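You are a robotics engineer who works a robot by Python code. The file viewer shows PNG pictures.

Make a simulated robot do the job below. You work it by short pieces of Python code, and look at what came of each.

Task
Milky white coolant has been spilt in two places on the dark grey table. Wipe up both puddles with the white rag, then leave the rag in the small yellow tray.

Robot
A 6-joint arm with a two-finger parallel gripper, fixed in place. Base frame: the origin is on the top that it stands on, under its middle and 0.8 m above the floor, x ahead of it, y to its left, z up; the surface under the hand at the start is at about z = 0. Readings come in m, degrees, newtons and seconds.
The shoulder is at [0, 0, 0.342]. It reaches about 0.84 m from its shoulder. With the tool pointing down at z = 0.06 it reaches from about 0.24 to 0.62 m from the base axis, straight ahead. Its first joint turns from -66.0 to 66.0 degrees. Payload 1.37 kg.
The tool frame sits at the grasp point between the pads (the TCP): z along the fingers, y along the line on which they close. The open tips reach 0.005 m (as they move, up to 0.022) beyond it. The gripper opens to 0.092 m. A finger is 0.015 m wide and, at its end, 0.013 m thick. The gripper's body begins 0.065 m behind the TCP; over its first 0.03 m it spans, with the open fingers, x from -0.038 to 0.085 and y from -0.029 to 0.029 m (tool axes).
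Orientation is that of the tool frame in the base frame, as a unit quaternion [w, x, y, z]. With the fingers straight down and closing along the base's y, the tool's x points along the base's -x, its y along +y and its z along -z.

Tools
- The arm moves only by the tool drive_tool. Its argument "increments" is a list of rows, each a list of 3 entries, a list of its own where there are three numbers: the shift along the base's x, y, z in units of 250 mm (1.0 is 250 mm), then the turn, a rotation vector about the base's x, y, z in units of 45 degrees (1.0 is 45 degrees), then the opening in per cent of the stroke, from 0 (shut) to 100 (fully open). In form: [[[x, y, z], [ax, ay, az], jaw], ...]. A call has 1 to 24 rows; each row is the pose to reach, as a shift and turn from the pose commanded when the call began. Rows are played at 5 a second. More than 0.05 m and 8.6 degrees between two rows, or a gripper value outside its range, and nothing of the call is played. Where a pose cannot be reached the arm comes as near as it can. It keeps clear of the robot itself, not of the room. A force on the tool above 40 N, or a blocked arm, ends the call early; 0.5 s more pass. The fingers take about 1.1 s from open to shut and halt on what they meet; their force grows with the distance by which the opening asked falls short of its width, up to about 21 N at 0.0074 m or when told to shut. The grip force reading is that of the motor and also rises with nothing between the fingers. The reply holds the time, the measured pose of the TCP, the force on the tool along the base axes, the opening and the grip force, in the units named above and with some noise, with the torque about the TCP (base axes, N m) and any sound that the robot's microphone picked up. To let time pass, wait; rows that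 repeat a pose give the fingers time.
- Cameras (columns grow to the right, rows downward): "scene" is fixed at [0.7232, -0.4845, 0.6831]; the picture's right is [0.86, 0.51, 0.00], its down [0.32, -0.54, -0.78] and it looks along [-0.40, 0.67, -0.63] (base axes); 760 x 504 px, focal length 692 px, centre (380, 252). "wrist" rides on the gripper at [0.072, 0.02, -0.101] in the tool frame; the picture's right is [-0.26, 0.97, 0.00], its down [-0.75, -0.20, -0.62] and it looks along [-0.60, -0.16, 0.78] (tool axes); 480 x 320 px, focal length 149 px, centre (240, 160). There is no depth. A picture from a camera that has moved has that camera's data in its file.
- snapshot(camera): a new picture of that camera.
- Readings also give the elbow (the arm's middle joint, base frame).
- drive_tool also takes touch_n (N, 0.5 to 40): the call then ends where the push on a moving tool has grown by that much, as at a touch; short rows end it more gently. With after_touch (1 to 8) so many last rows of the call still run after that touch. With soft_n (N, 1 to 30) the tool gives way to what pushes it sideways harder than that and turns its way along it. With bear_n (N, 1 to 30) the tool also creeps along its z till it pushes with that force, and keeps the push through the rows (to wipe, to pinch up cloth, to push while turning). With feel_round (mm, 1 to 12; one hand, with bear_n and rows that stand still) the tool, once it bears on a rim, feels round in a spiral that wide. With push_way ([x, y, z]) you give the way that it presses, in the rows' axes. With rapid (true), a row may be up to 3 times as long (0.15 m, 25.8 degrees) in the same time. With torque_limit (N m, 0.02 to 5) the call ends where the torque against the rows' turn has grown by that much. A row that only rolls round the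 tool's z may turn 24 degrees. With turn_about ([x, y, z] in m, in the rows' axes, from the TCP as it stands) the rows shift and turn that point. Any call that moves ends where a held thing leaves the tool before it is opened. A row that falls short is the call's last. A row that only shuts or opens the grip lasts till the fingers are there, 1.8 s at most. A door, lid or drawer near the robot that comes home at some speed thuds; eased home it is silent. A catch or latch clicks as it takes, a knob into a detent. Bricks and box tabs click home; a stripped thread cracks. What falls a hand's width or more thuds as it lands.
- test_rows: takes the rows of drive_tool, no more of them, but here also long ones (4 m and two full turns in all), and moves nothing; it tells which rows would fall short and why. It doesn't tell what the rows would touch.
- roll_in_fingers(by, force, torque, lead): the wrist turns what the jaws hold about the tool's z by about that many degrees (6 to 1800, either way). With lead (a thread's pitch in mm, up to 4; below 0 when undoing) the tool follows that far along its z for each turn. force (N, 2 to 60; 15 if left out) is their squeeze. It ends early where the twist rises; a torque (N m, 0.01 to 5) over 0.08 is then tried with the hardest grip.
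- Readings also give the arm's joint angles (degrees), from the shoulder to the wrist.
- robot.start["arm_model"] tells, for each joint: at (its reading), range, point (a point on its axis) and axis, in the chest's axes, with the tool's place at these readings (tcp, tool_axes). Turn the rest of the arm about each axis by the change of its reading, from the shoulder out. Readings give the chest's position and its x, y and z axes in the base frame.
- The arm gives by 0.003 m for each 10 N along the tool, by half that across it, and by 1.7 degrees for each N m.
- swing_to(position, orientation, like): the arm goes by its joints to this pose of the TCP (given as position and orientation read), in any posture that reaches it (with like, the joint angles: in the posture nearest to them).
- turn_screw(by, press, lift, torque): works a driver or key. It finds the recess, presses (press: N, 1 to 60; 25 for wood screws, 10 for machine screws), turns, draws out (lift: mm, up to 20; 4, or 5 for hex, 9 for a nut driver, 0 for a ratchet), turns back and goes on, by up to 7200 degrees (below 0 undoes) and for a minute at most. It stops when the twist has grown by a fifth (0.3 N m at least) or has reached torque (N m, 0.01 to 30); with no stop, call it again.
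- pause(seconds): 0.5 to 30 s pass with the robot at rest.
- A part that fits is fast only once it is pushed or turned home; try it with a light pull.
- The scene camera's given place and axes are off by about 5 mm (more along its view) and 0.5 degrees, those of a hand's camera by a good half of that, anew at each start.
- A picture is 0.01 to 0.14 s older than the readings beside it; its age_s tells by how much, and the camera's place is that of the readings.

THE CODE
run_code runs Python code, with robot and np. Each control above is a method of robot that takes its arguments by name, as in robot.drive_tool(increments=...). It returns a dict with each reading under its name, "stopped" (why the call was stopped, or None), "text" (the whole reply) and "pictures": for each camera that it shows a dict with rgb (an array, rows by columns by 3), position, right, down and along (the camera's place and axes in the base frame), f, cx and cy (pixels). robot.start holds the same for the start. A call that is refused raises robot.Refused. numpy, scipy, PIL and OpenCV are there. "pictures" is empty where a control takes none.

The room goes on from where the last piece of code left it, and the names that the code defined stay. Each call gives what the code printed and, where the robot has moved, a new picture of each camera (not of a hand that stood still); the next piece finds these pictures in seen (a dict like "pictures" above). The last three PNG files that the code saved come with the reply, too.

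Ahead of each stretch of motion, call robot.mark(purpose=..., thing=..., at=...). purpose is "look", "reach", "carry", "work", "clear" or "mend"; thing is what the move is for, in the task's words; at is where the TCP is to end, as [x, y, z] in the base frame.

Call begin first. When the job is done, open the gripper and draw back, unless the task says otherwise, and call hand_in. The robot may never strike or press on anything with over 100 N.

Request:
begin()

```text
The code runs in /workdir/runs/start0.
time_s: 0.0
position: [0.4024, -0.0479, 0.2419]
orientation: [0.0, 0.0, 1.0, -0.001]
contact_force: [0.0, 0.0, 0.4]
torque: [0.02, 0.0, 0.01]
opening: 0.092
grasp_force: 0.1
joint angles: [6.7, 30.0, 0.0, 111.2, 0.0, 38.9, -6.7]
elbow: [0.2032, -0.0235, 0.6382]
chest position: [-0.0011, 0.0005, 0.3432]
chest axes: [[1.0, 0.0, 0.0], [0.0, 1.0, 0.0], [0.0, 0.0, 1.0]]
at 0 s; pictures: scene, wrist
```

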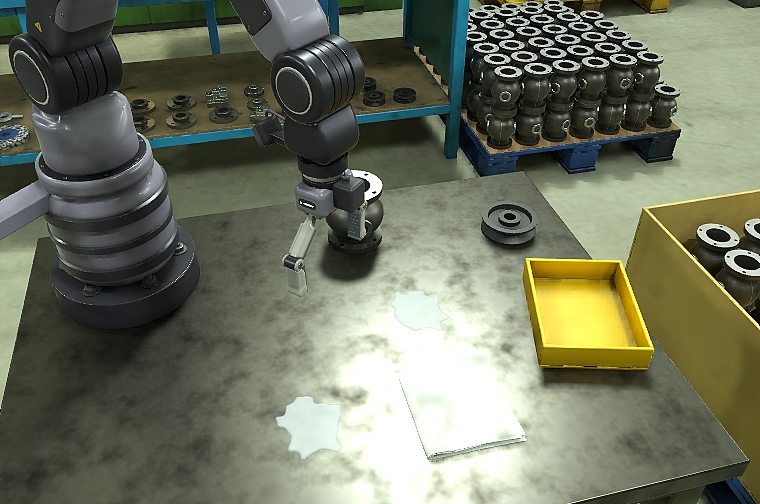

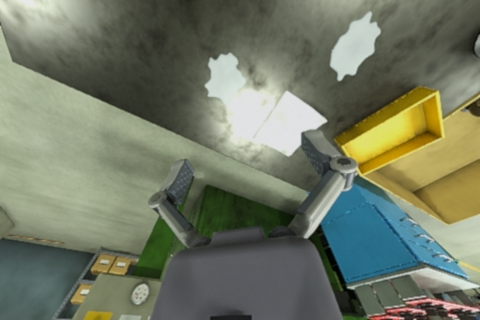

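```python
from PIL import Image
import cv2
S=robot.start
print({k:v for k,v in S.items() if k not in('pictures',)})
P=S['pictures']
for c in P: print(c,{k:v for k,v in P[c].items() if k!='rgb'})
def ray(p,u,v):
    d=np.array(p['along'])+np.array(p['right'])*(u-p['cx'])/p['f']+np.array(p['down'])*(v-p['cy'])/p['f']
    return d/np.linalg.norm(d)
def hit(p,u,v,z=0):
    d=ray(p,u,v);o=np.array(p['position']);return o+d*(z-o[2])/d[2]
def proj(p,X):
    d=np.array(X)-np.array(p['position']);z=d@np.array(p['along'])
    return np.array([p['cx']+p['f']*(d@np.array(p['right']))/z,p['cy']+p['f']*(d@np.array(p['down']))/z])
def crop(p,x0,y0,x1,y1,s,name):
    Image.fromarray(p['rgb'][y0:y1,x0:x1]).resize(((x1-x0)*s,(y1-y0)*s),Image.BICUBIC).save(name)
def ortho(p,name,x0=0.15,x1=0.8,y0=-0.4,y1=0.45,res=0.001,z=0,grid=True):
    xs=np.arange(x0,x1,res);ys=np.arange(y1,y0,-res)
    X,Y=np.meshgrid(xs,ys)
    d=np.stack([X,Y,np.full_like(X,z)],-1)-np.array(p['position'])
    zz=d@np.array(p['along'])
    u=p['cx']+p['f']*(d@np.array(p['right']))/zz;v=p['cy']+p['f']*(d@np.array(p['down']))/zz
    u[zz<=0]=-1
    im=cv2.remap(p['rgb'],u.astype('f4'),v.astype('f4'),cv2.INTER_CUBIC)
    raw=im.copy()
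    if grid:
        for x in np.arange(np.ceil(x0*20)/20,x1,0.05):
            i=int(round((x-x0)/res));cv2.line(im,(i,0),(i,im.shape[0]),(255,0,0),1) if False else None
            cv2.putText(im,'%.2f'%x,(i-14,12),0,0.35,(255,0,0),1)
            for y in np.arange(np.ceil(y0*20)/20,y1,0.05):
                j=int(round((y1-y)/res));cv2.circle(im,(i,j),1,(255,0,0),-1)
                cv2.putText(im,'%.2f'%y,(0,j+4),0,0.35,(255,0,0),1)
    if name: Image.fromarray(im).save(name)
    return raw
crop(P['scene'],260,240,680,490,3,'a.png')
ortho(P['scene'],'b.png');ortho(P['wrist'],'c.png');
```

```text
{'stopped': None, 'text': 'time_s: 0.0\nposition: [0.4024, -0.0479, 0.2419]\norientation: [0.0, 0.0, 1.0, -0.001]\ncontact_force: [0.0, 0.0, 0.4]\ntorque: [0.02, 0.0, 0.01]\nopening: 0.092\ngrasp_force: 0.1\njoint angles: [6.7, 30.0, 0.0, 111.2, 0.0, 38.9, -6.7]\nelbow: [0.2032, -0.0235, 0.6382]\nchest position: [-0.0011, 0.0005, 0.3432]\nchest axes: [[1.0, 0.0, 0.0], [0.0, 1.0, 0.0], [0.0, 0.0, 1.0]]', 'time_s': 0.0, 'position': [0.4024, -0.0479, 0.2419], 'orientation': [0.0, 0.0, 1.0, -0.001], 'contact_force': [0.0, 0.0, 0.4], 'torque': [0.02, 0.0, 0.01], 'opening': 0.092, 'grasp_force': 0.1, 'joint angles': [6.7, 30.0, 0.0, 111.2, 0.0, 38.9, -6.7], 'elbow': [0.2032, -0.0235, 0.6382], 'chest position': [-0.0011, 0.0005, 0.3432], 'chest axes': [[1.0, 0.0, 0.0], [0.0, 1.0, 0.0], [0.0, 0.0, 1.0]], 'arm_model': {'at': [6.65, 29.96, 0.0, 111.15, 0.01, 38.89, -6.66], 'range': [[-64.0, 64.0], [-84.0, 118.0], [0.0, 0.0], [2.0, 147.0], [-164.0, 164.0], [-115.0, 115.0], [-172.0, 172.0]], 'point': [[0.0, 0.0, -0.122], [0.0, 0.0, 0.0], [0.0533, -0.0062, 0.0932], [0.204, -0.0238, 0.2953], [0.2838, -0.0331, 0.2443], [0.4032, -0.047, 0.0953], [0.4032, -0.047, 0.0273]], 'axis': [[0.0, 0.0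, -1.0], [0.1159, 0.9933, 0.0], [0.0, 0.0, 0.0], [0.1159, 0.9933, 0.0], [0.6236, -0.0728, -0.7783], [0.116, 0.9933, 0.0001], [0.0, 0.0001, -1.0]], 'slides': [False, False, False, False, False, False, False], 'tcp': [0.4032, -0.047, -0.0987], 'tool_axes': [[-1.0, 0.0, 0.0], [0.0, 1.0, 0.0001], [0.0, 0.0001, -1.0]]}}
scene {'position': array([ 0.7232, -0.4845,  0.6831]), 'right': array([0.8586, 0.5126, 0.    ]), 'down': array([ 0.3206, -0.537 , -0.7803]), 'along': array([-0.4   ,  0.6699, -0.6254]), 'f': 692.4, 'cx': 380.0, 'cy': 252.0, 'age_s': 0.073}
wrist {'position': array([ 0.3315, -0.027 ,  0.3443]), 'right': array([2.614e-01, 9.653e-01, 5.000e-04]), 'down': array([ 0.7536, -0.2044,  0.6246]), 'along': array([ 0.603 , -0.163 , -0.7809]), 'f': 148.9, 'cx': 240.0, 'cy': 160.0, 'age_s': 0.042}
at 0 s; pictures: a.png, b.png, c.png
```

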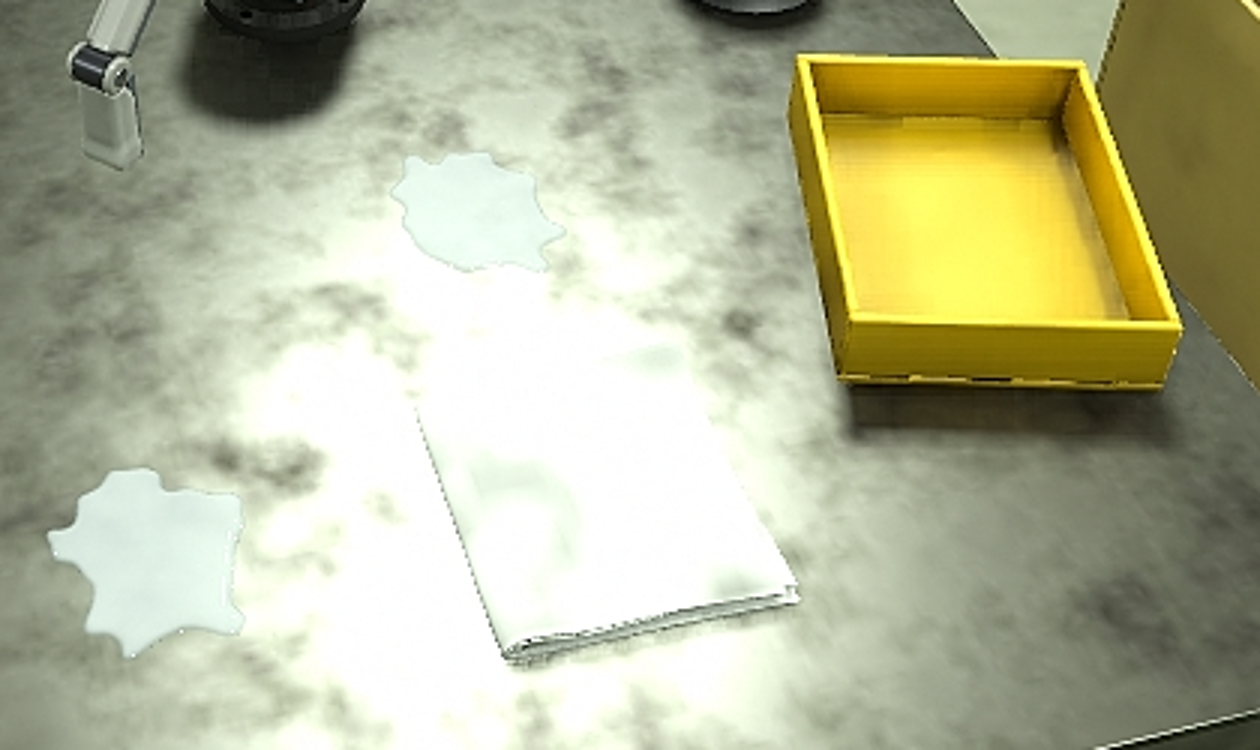

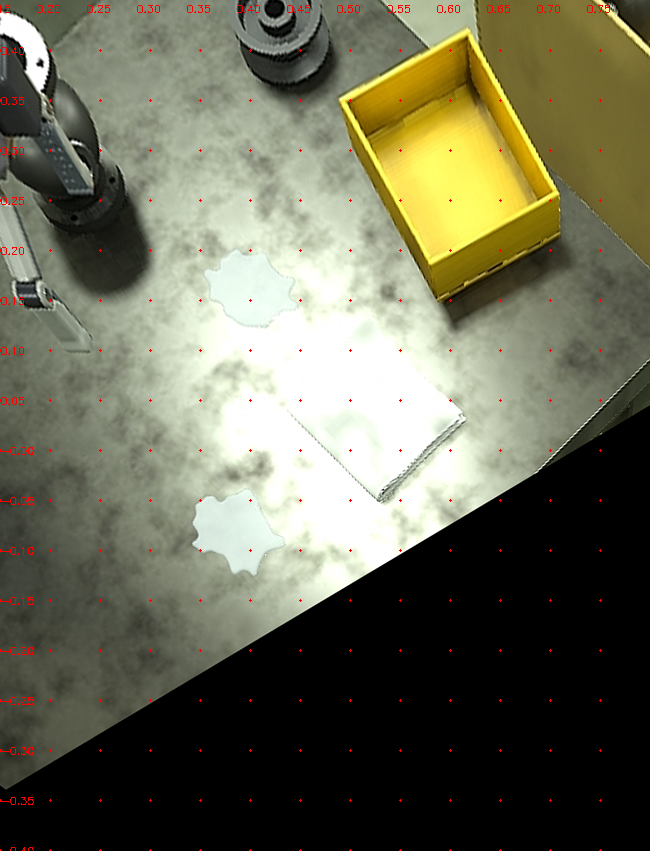

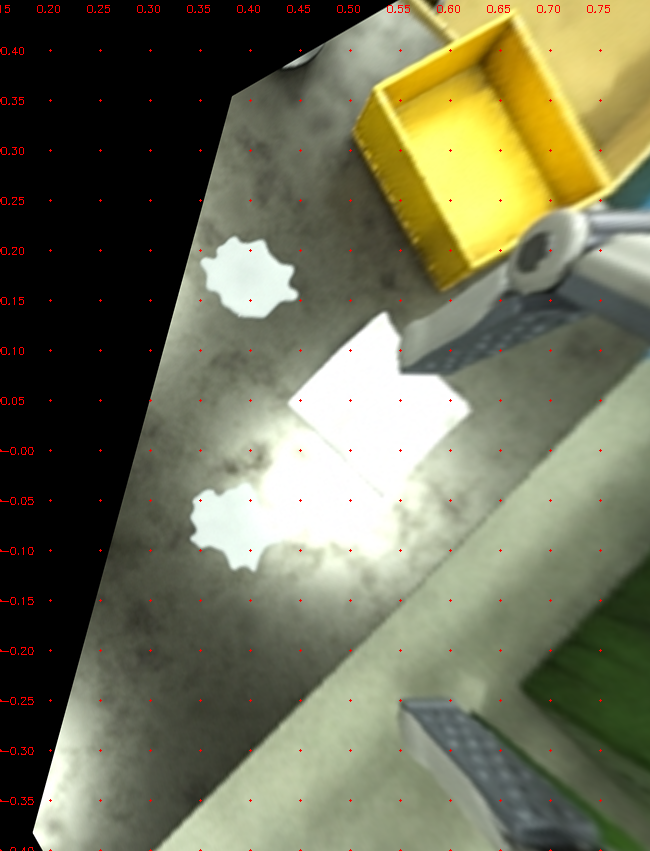

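```python
def snap(c,n=1):
    ps=[]
    for i in range(n):
        r=robot.snapshot(camera=c); ps.append(r['pictures'][c])
    p=dict(ps[-1]); p['rgb']=np.mean([q['rgb'] for q in ps],0).round().astype('u1'); return p
s0=snap('scene',4); w0=snap('wrist',4)
im=s0['rgb'][340:475,385:540].astype(float)/255
Image.fromarray((im**2.5*255).astype('u1')).resize((155*8,135*8),Image.BICUBIC).save('a.png')
crop(w0,150,0,480,220,4,'b.png')
def tri(p1,a,p2,b):
    d1=ray(p1,*a);d2=ray(p2,*b);o1=np.array(p1['position']);o2=np.array(p2['position'])
    t=np.linalg.lstsq(np.stack([d1,-d2],1),o2-o1,rcond=None)[0]
    A=o1+t[0]*d1;B=o2+t[1]*d2
    return (A+B)/2,np.linalg.norm(A-B)
for z in (0.04,0.045,0.05,0.055):
    print(z,[hit(s0,260+u/3,240+v/3,z).round(3)[:2] for u,v in [(798,56),(1085,61),(1182,328),(850,318)]])
print([hit(s0,260+u/3,240+v/3,0).round(3)[:2] for u,v in [(838,383),(1163,391)]])
```

```text
0.04 [array([0.504, 0.301]), array([0.625, 0.369]), array([0.71 , 0.213]), array([0.588, 0.147])]
0.045 [array([0.506, 0.295]), array([0.626, 0.362]), array([0.71 , 0.208]), array([0.589, 0.142])]
0.05 [array([0.507, 0.289]), array([0.627, 0.356]), array([0.71 , 0.202]), array([0.59 , 0.137])]
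0.055 [array([0.509, 0.282]), array([0.628, 0.349]), array([0.71 , 0.197]), array([0.591, 0.132])]
[array([0.589, 0.147]), array([0.711, 0.214])]
at 0 s; pictures: a.png, b.png
```

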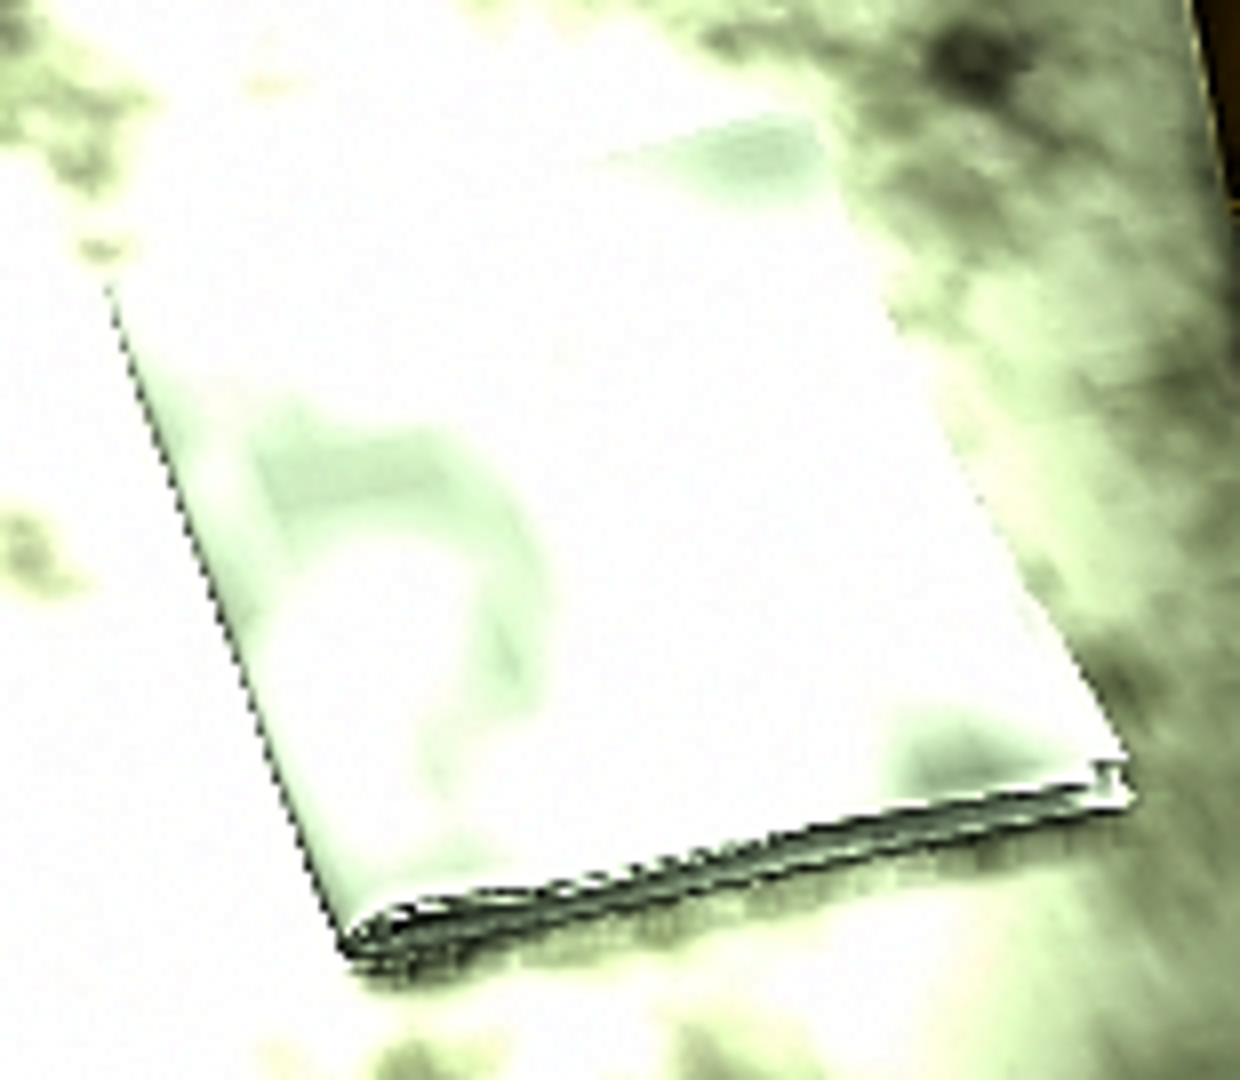

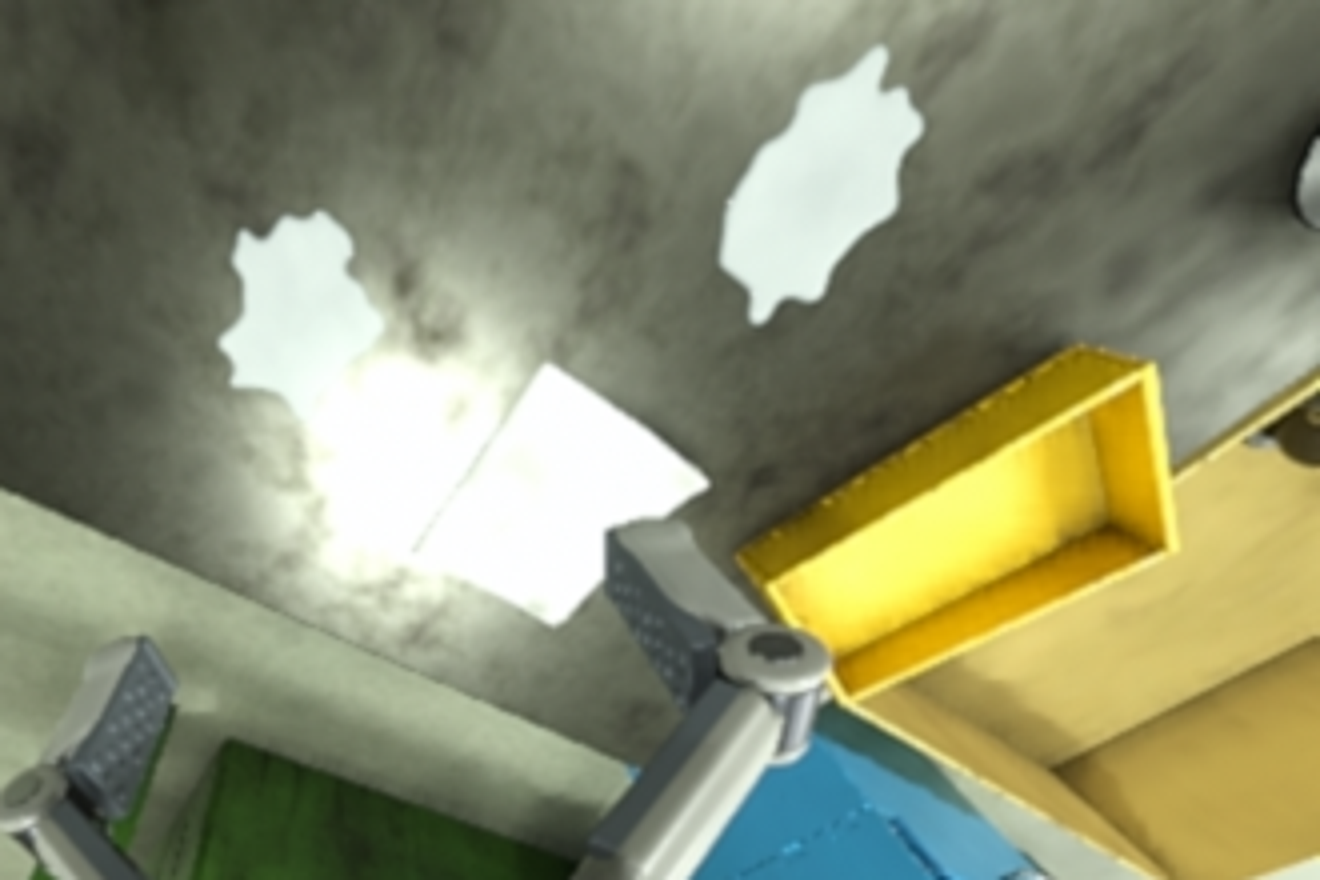

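```python
from scipy.spatial.transform import Rotation as R, Slerp
from scipy.interpolate import CubicSpline
last=S
def quatR(q): return R.from_quat([q[1],q[2],q[3],q[0]])
R0=R.from_matrix(np.diag([-1.,1,-1]))
def yawR(a): return R.from_euler('z',a,degrees=True)*R0
def mkrows(poses,jaws,p0=None,r0=None):
    p0=np.array(last['position']) if p0 is None else np.array(p0)
    r0=quatR(last['orientation']) if r0 is None else r0
    rows=[]
    for (p,r),j in zip(poses,jaws):
        rows.append([((np.array(p)-p0)/0.25).tolist(),((r*r0.inv()).as_rotvec(degrees=True)/45).tolist(),float(j)])
    return rows
def drive(rows,**k):
    global last
    last=robot.drive_tool(increments=rows,**k); print(last['text']); return last
def ease(t): return t*t*(3-2*t)
def bez(pts,t):
    pts=[np.array(p,float) for p in pts]
    while len(pts)>1: pts=[a*(1-t)+b*t for a,b in zip(pts[:-1],pts[1:])]
    return pts[0]
G=np.array([0.523,0.037]); RG=yawR(46)
p0=np.array(last['position']); n=11
sl=Slerp([0,1],R.concatenate([quatR(last['orientation']),RG]))
ts=[ease((i+1)/n) for i in range(n)]
poses=[(bez([p0,[G[0],G[1],0.17],[G[0],G[1],0.042]],t),sl(min(1,t*1.1))) for t in ts]
jaws=[100-32*min(1,t*1.3) for t in ts]
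rows=mkrows(poses,jaws)
print(robot.test_rows(increments=rows)['text'])
robot.mark(purpose='reach',thing='white rag',at=[G[0],G[1],0.02])
drive(rows);
```

```text
every row is in reach
time_s: 2.6
position: [0.5262, 0.0375, 0.0427]
orientation: [-0.003, -0.392, 0.92, 0.001]
contact_force: [-1.1, -0.4, 0.0]
torque: [0.0, 0.01, 0.01]
opening: 0.0621
grasp_force: 0.1
joint angles: [-4.1, 67.4, 0.0, 78.1, 0.1, 34.8, -42.0]
elbow: [0.3423, 0.0259, 0.4549]
joints allow a turn about the tool's z of: [210.0, -130.0]
chest position: [-0.0011, 0.0005, 0.3432]
chest axes: [[1.0, 0.0, 0.0], [0.0, 1.0, 0.0], [0.0, 0.0, 1.0]]
at 3 s; pictures: scene, wrist
```

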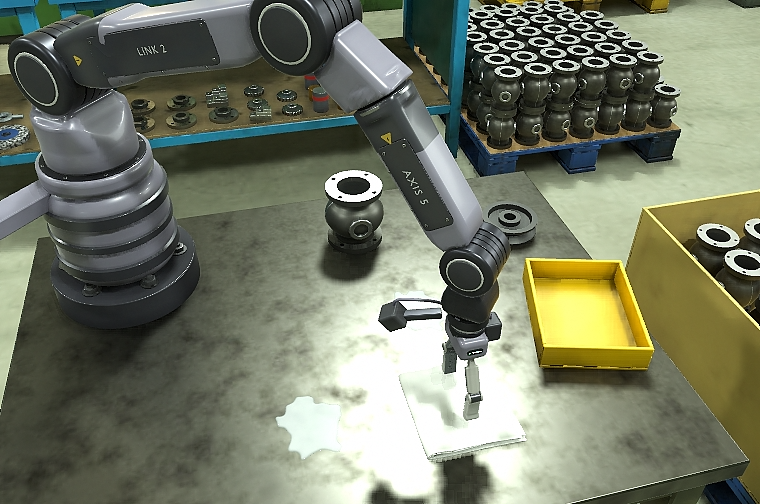

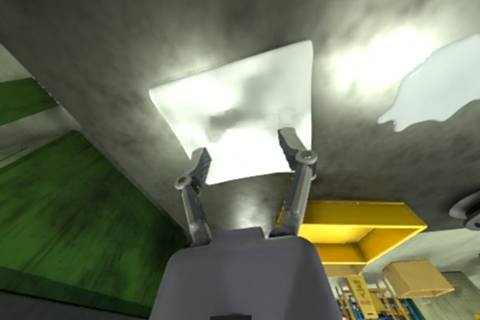

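```python
w=seen['wrist']
print([hit(w,u,v,0.005).round(3) for u,v in [(150,90),(311,40),(311,172),(205,184)]])
p0=np.array(last['position'])
rows=[[[0,0,-d/0.25],[0,0,0],68] for d in np.arange(0.005,0.036,0.005)]
drive(rows,touch_n=4);
```

```text
[array([ 0.53 , -0.049,  0.005]), array([0.435, 0.044, 0.005]), array([0.527, 0.144, 0.005]), array([0.616, 0.037, 0.005])]
time_s: 4.5
position: [0.5243, 0.0382, 0.0178]
orientation: [-0.003, -0.391, 0.92, 0.001]
contact_force: [0.6, 0.3, 2.7]
torque: [-0.01, -0.03, 0.01]
opening: 0.0621
grasp_force: 0.0
joint angles: [-4.1, 70.4, 0.0, 76.6, 0.0, 33.3, -42.0]
elbow: [0.3463, 0.0241, 0.4326]
joints allow a turn about the tool's z of: [210.0, -130.0]
chest position: [-0.0011, 0.0005, 0.3432]
chest axes: [[1.0, 0.0, 0.0], [0.0, 1.0, 0.0], [0.0, 0.0, 1.0]]
stopped in row 7: the force on the tool changed by as much as was asked; the commanded pose now lies on the row's line, as far along as the tool got
at 5 s; pictures: scene, wrist
```

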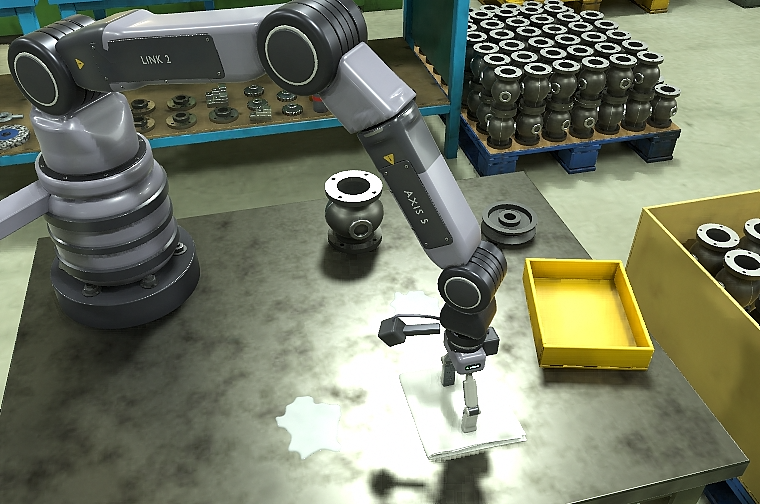

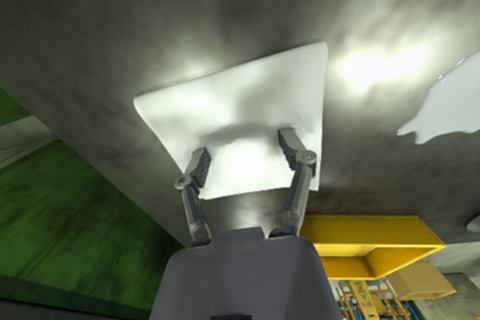

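```python
js=[68,58,48,38,28,18,8,0,0]
rows=[[[0,0,0],[0,0,0],j] for j in js]
drive(rows,bear_n=6);
crop(last['pictures']['scene'],370,320,560,480,5,'a.png') if 'scene' in last['pictures'] else None
```

```text
time_s: 12.5
position: [0.5261, 0.0381, 0.0252]
orientation: [0.003, -0.391, 0.92, 0.0]
contact_force: [0.6, 1.2, 6.6]
mean force: [-0.08, 0.71, 6.72]
torque: [0.02, 0.0, 0.01]
opening: 0.0081
grasp_force: 3.4
joint angles: [-4.0, 69.5, 0.0, 77.5, 0.3, 32.7, -42.2]
elbow: [0.3454, 0.0253, 0.4379]
joints allow a turn about the tool's z of: [210.0, -130.0]
chest position: [-0.0011, 0.0005, 0.3432]
chest axes: [[1.0, 0.0, 0.0001], [0.0, 1.0, 0.0], [-0.0001, 0.0, 1.0]]
at 13 s; pictures: scene, wrist
```

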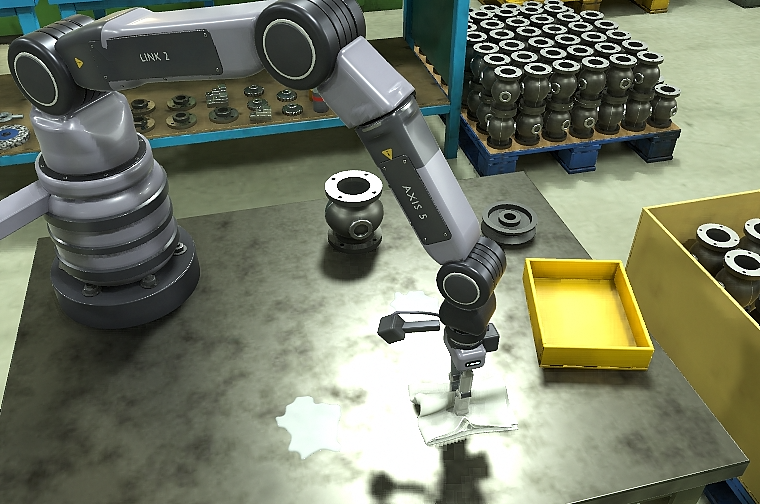

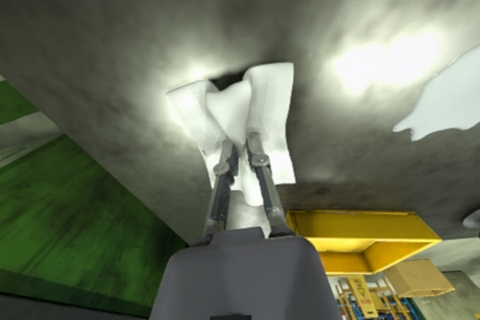

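```python
r=robot.snapshot(camera='scene');print(r['text'])
s=snap('scene',3);w=snap('wrist',3)
im=s['rgb'][340:475,385:540].astype(float)/255
Image.fromarray((im**2*255).astype('u1')).resize((155*7,135*7),Image.BICUBIC).save('a.png')
crop(w,140,40,340,240,5,'b.png')
```

```text
taken
at 13 s; pictures: a.png, b.png
```

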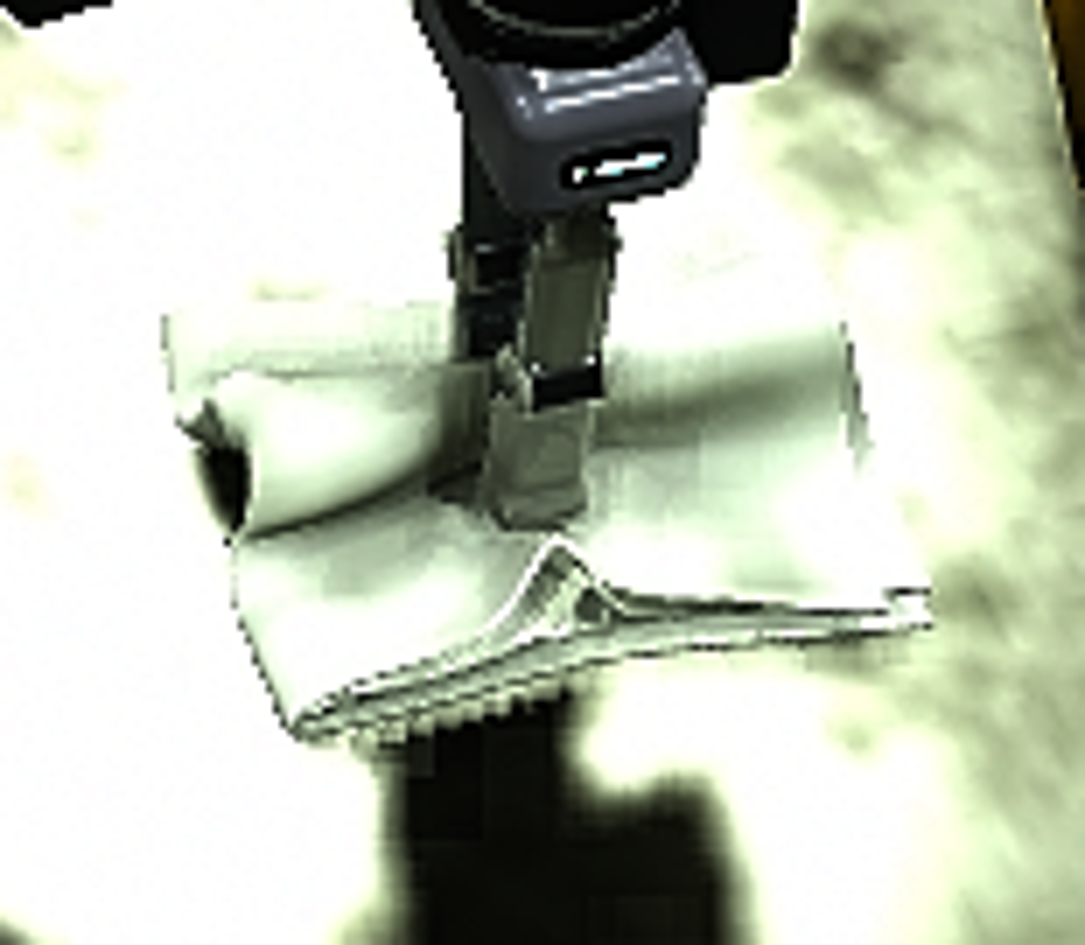

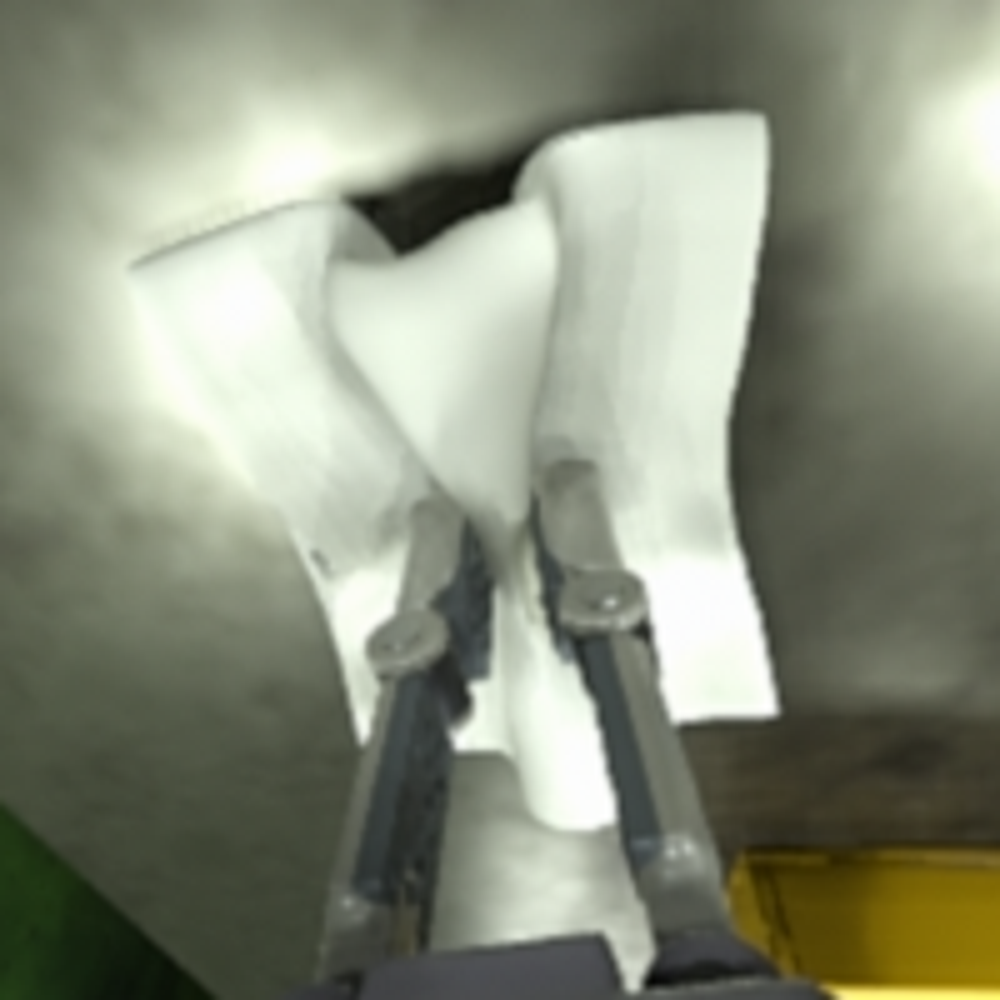

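```python
A=np.array([0.387,-0.078]);B=np.array([0.399,0.168])
ux=np.array([np.cos(np.radians(46)),np.sin(np.radians(46))]);uy=np.array([-ux[1],ux[0]])
p0=np.array(last['position'])
T=A+0.035*ux
n=9
ts=[ease((i+1)/n) for i in range(n)]
poses=[(bez([p0,p0+[0,0,0.035],[T[0]+0.02,T[1]+0.02,0.055],[T[0],T[1],0.033]],t),quatR(last['orientation'])) for t in ts]
robot.mark(purpose='carry',thing='white rag to the first puddle',at=[T[0],T[1],0.026])
drive(mkrows(poses,[0]*n));
```

```text
time_s: 14.7
position: [0.4086, -0.0536, 0.0305]
orientation: [-0.001, -0.391, 0.92, 0.0]
contact_force: [0.3, 0.1, 0.5]
torque: [0.03, 0.03, 0.03]
opening: 0.0054
grasp_force: 20.9
joint angles: [7.4, 60.1, 0.0, 108.1, 0.0, 11.9, -53.4]
elbow: [0.3221, -0.0406, 0.4927]
joints allow a turn about the tool's z of: [220.0, -120.0]
chest position: [-0.0011, 0.0005, 0.3432]
chest axes: [[1.0, 0.0, 0.0], [0.0, 1.0, 0.0], [0.0, 0.0, 1.0]]
at 15 s; pictures: scene, wrist
```

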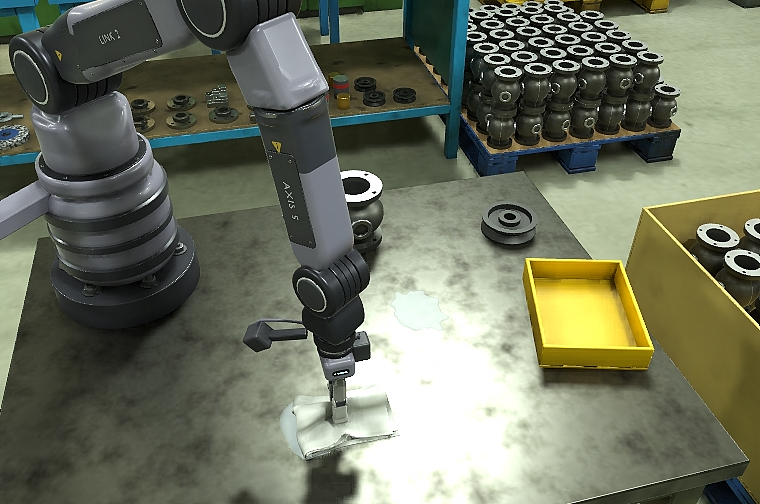

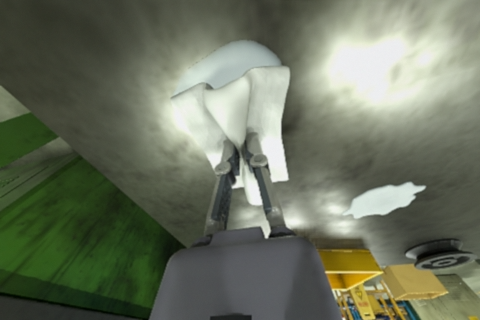

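```python
def views(box,res=0.0005,n=3,extra=None):
    s=snap('scene',n);w=snap('wrist',n)
    k=dict(x0=box[0],x1=box[1],y0=box[2],y1=box[3],res=res)
    ortho(s0,'t0.png',**k);ortho(s,'t1.png',**k);ortho(w,'t2.png',**k)
    ims=[np.array(Image.open('t%d.png'%i)) for i in range(3)]
    import os
    for i in range(3): os.remove('t%d.png'%i)
    Image.fromarray(np.hstack(ims)).save('o.png'); return s,w
s,w=views((0.27,0.51,-0.19,0.05))
crop(s,240,360,440,490,6,'a.png')
```

```text
at 15 s; pictures: o.png, a.png
```

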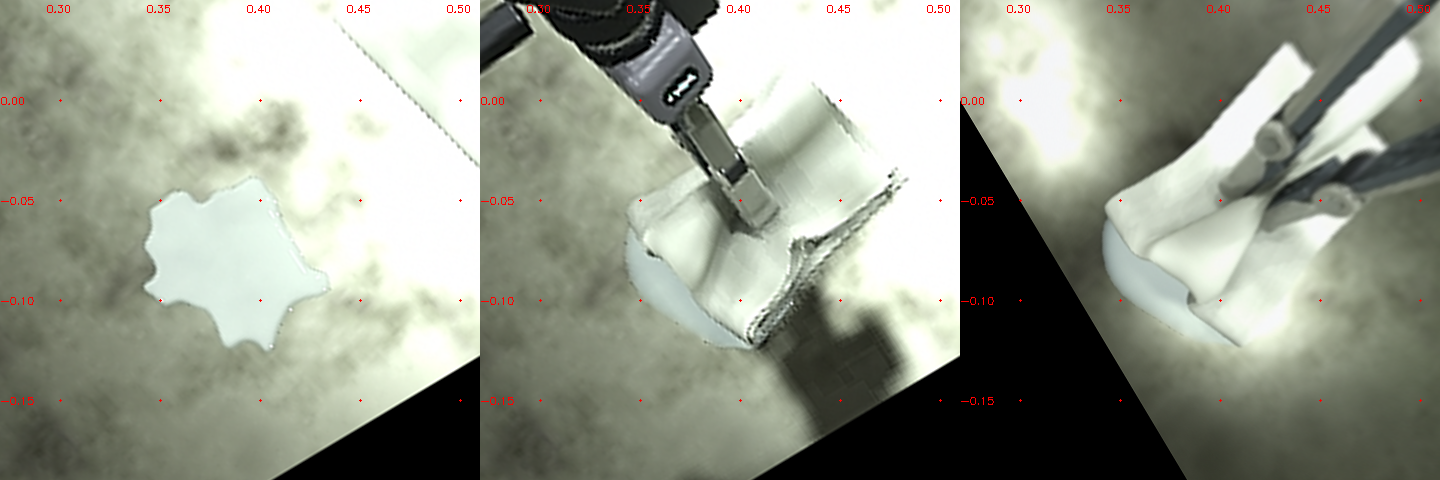

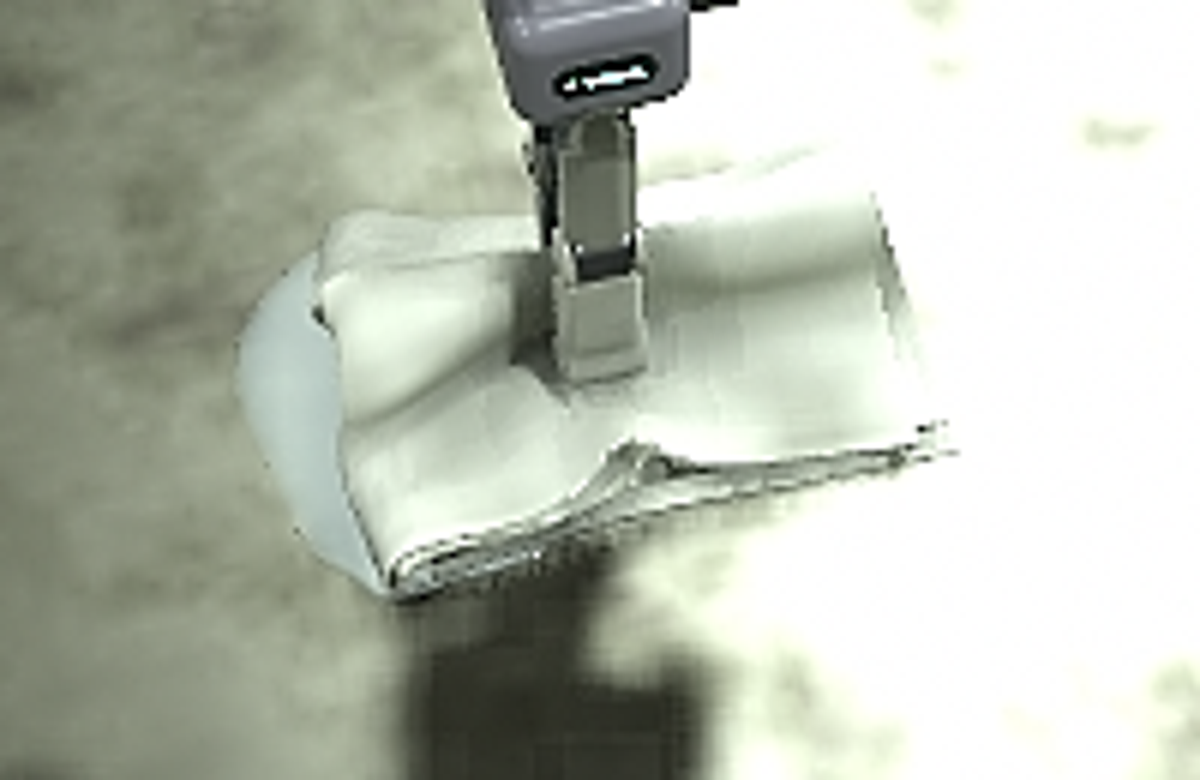

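```python
def relrows(dl,jaw=0): return [[(np.array(d)/0.25).tolist(),[0,0,0],jaw] for d in dl]
p0=np.array(last['position'])
T=np.array([0.372,-0.092])
robot.mark(purpose='work',thing='wipe the first puddle with the rag',at=[T[0],T[1],0.025])
d=T-p0[:2]
dl=[[0,0,-0.002],[0,0,-0.004]]+[[*(d*(i+1)/14),-0.004] for i in range(14)]
drive(relrows(dl),bear_n=5);
s,w=views((0.27,0.51,-0.19,0.05))
crop(s,240,360,440,490,6,'a.png')
```

```text
time_s: 18.4
position: [0.373, -0.0901, 0.0269]
orientation: [0.0, -0.391, 0.92, 0.001]
contact_force: [1.4, 1.2, 6.2]
torque: [0.0, 0.01, 0.03]
opening: 0.0054
grasp_force: 21.2
joint angles: [13.7, 59.6, 0.0, 114.3, 0.0, 6.1, -59.7]
elbow: [0.3161, -0.0807, 0.4993]
joints allow a turn about the tool's z of: [240.0, -110.0]
chest position: [-0.0011, 0.0005, 0.3432]
chest axes: [[1.0, 0.0, 0.0001], [0.0, 1.0, 0.0], [-0.0001, 0.0, 1.0]]
at 18 s; pictures: scene, wrist, o.png, a.png
```

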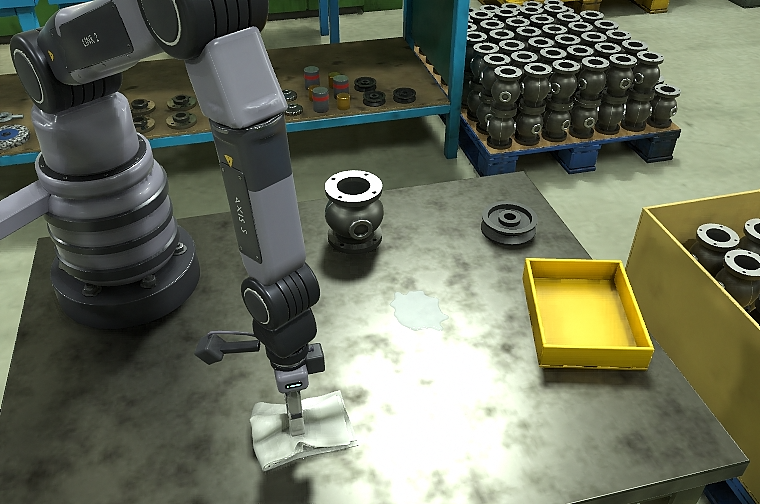

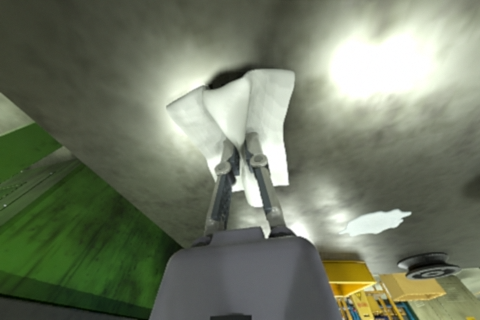

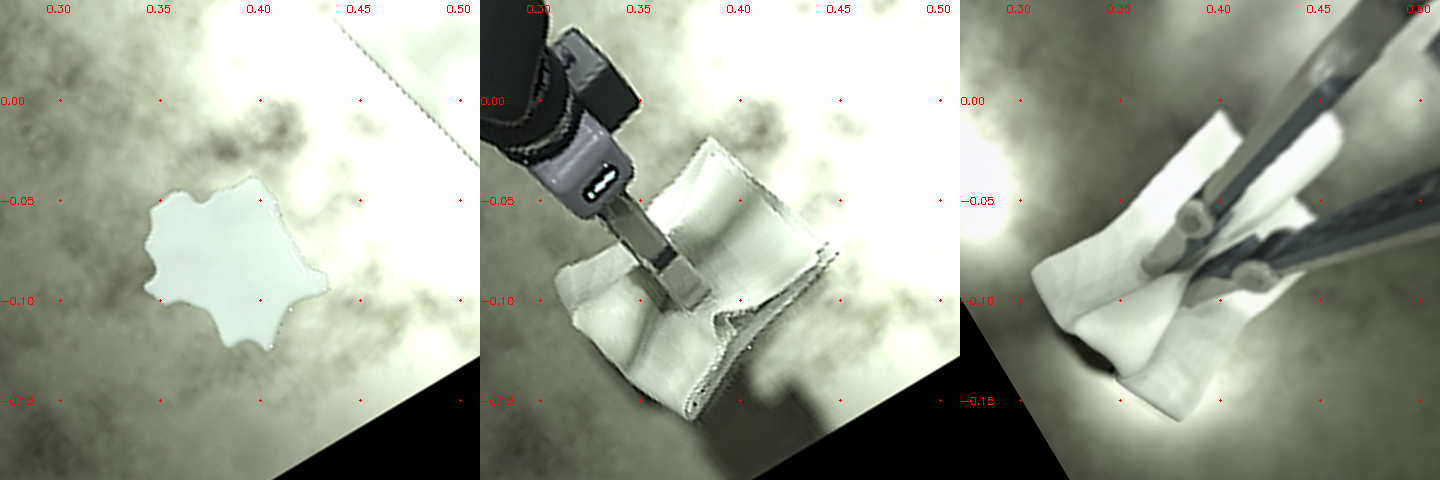

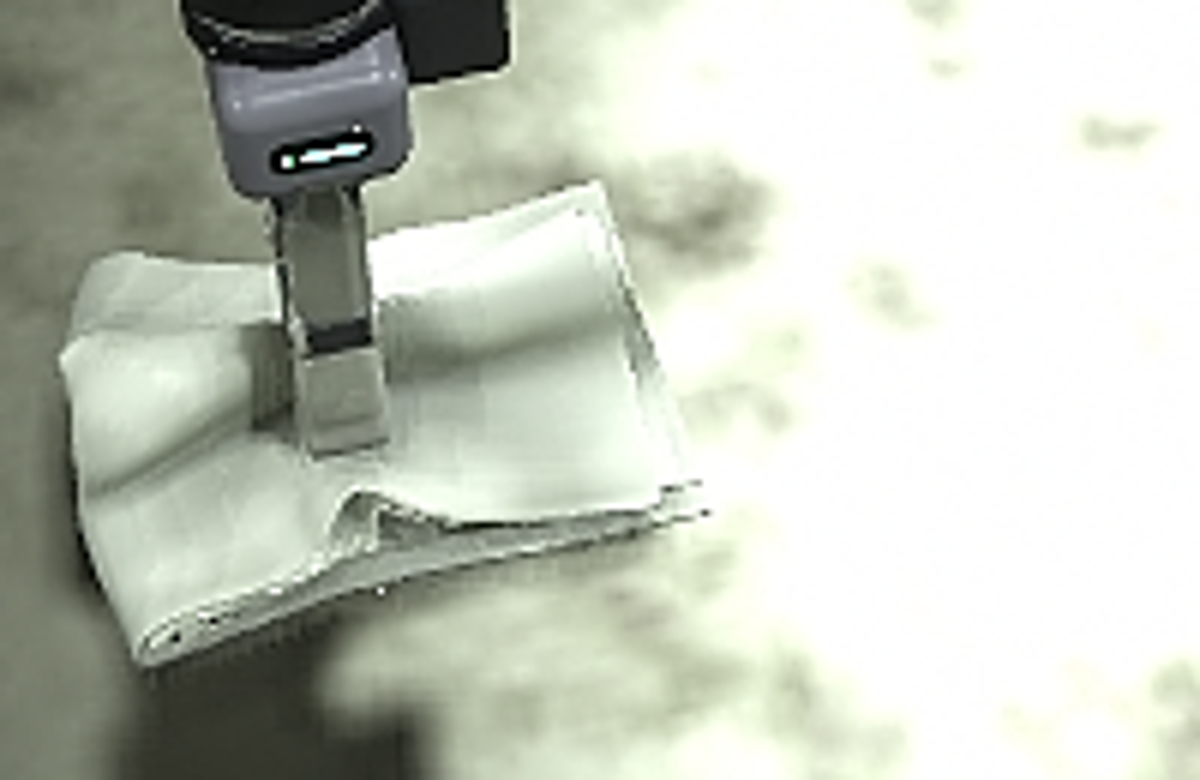

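```python
def resample(pts,n):
    pts=np.array(pts,float);t=np.r_[0,np.cumsum(np.linalg.norm(np.diff(pts,axis=0),axis=1))]
    cs=CubicSpline(t,pts);tt=np.linspace(0,t[-1],400);q=cs(tt)
    L=np.r_[0,np.cumsum(np.linalg.norm(np.diff(q,axis=0),axis=1))]
    s_=np.linspace(0,L[-1],n+1)[1:]
    print('length',L[-1].round(3))
    return np.stack([np.interp(s_,L,q[:,k]) for k in range(pts.shape[1])],1)
p0=np.array(last['position'])
pts=[p0[:2],(0.381,-0.108),(0.402,-0.112),(0.414,-0.090),(0.405,-0.064),(0.380,-0.053),(0.357,-0.062),(0.352,-0.082)]
path=resample(pts,24)
robot.mark(purpose='work',thing='wipe the first puddle with the rag',at=[*path[-1],0.026])
drive(relrows([[*(q-p0[:2]),0] for q in path]),bear_n=5);
s,w=views((0.27,0.51,-0.19,0.05))
crop(s,240,360,440,490,6,'a.png')
```

```text
length 0.173
time_s: 23.7
position: [0.3516, -0.0828, 0.0257]
orientation: [-0.001, -0.391, 0.92, 0.001]
contact_force: [-0.6, 1.6, 5.4]
torque: [0.06, 0.01, 0.02]
opening: 0.0052
grasp_force: 21.1
joint angles: [13.2, 59.0, 0.0, 119.3, -1.4, 1.9, -58.0]
elbow: [0.313, -0.0735, 0.5018]
joints allow a turn about the tool's z of: [260.0, -140.0]
chest position: [-0.0011, 0.0005, 0.3432]
chest axes: [[1.0, 0.0, 0.0], [0.0, 1.0, 0.0], [0.0, 0.0, 1.0]]
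at 24 s; pictures: scene, wrist, o.png, a.png
```

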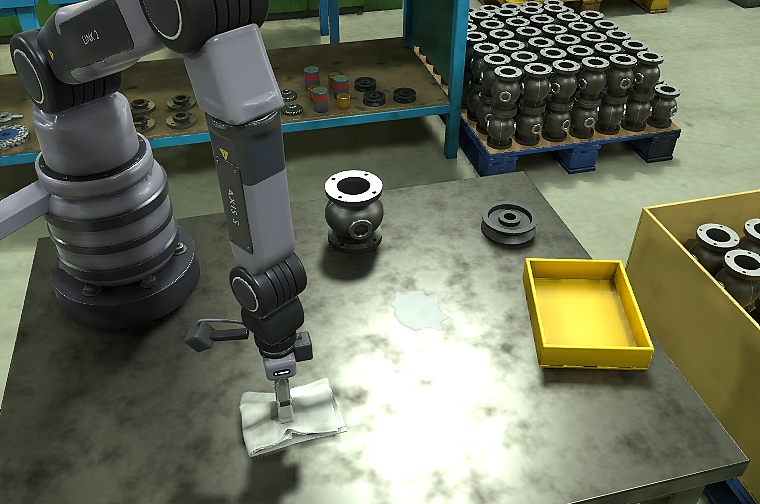

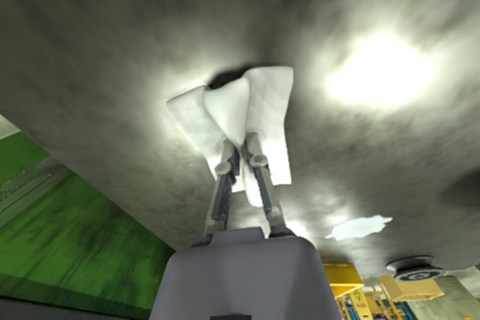

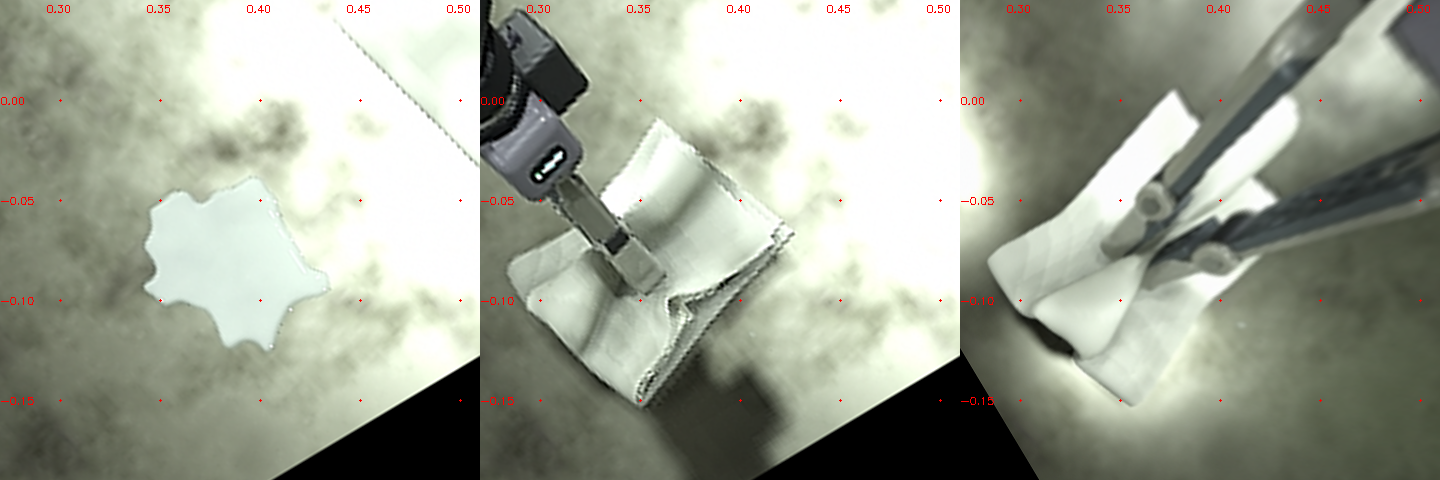

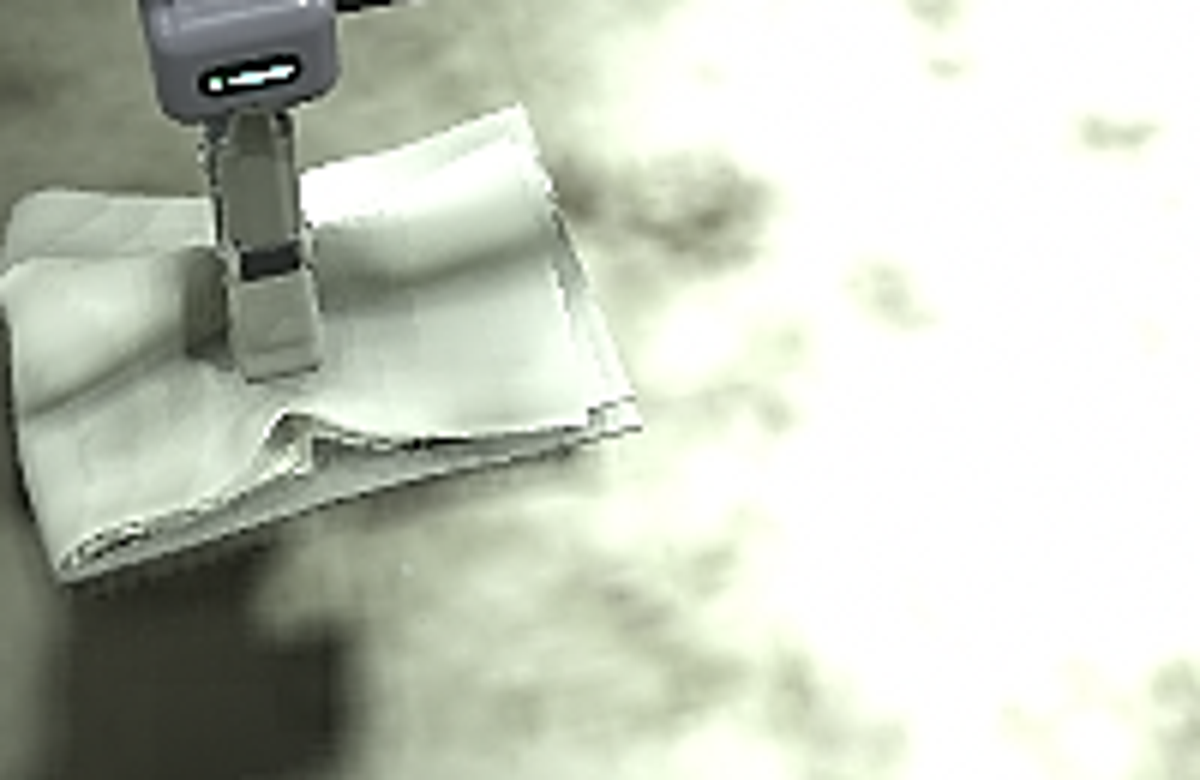

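```python
s=snap('scene',8);w=snap('wrist',8)
uv=proj(w,[0.41,-0.113,0]);print(uv)
u,v=uv.astype(int)
a=w['rgb'][v-40:v+40,u-50:u+30].astype(float)
Image.fromarray(np.clip((a-a.min())/(np.percentile(a,95)-a.min())*255,0,255).astype('u1')).resize((800,800),Image.BICUBIC).save('a.png')
a=s['rgb'][410:490,270:370].astype(float)
Image.fromarray(np.clip((a-100)/155*255,0,255).astype('u1')).resize((1000,800),Image.BICUBIC).save('b.png')
print(hit(s,308,455))
```

```text
[190.24047064 163.90286807]
[ 0.40707912 -0.11730131  0.        ]
at 24 s; pictures: a.png, b.png
```

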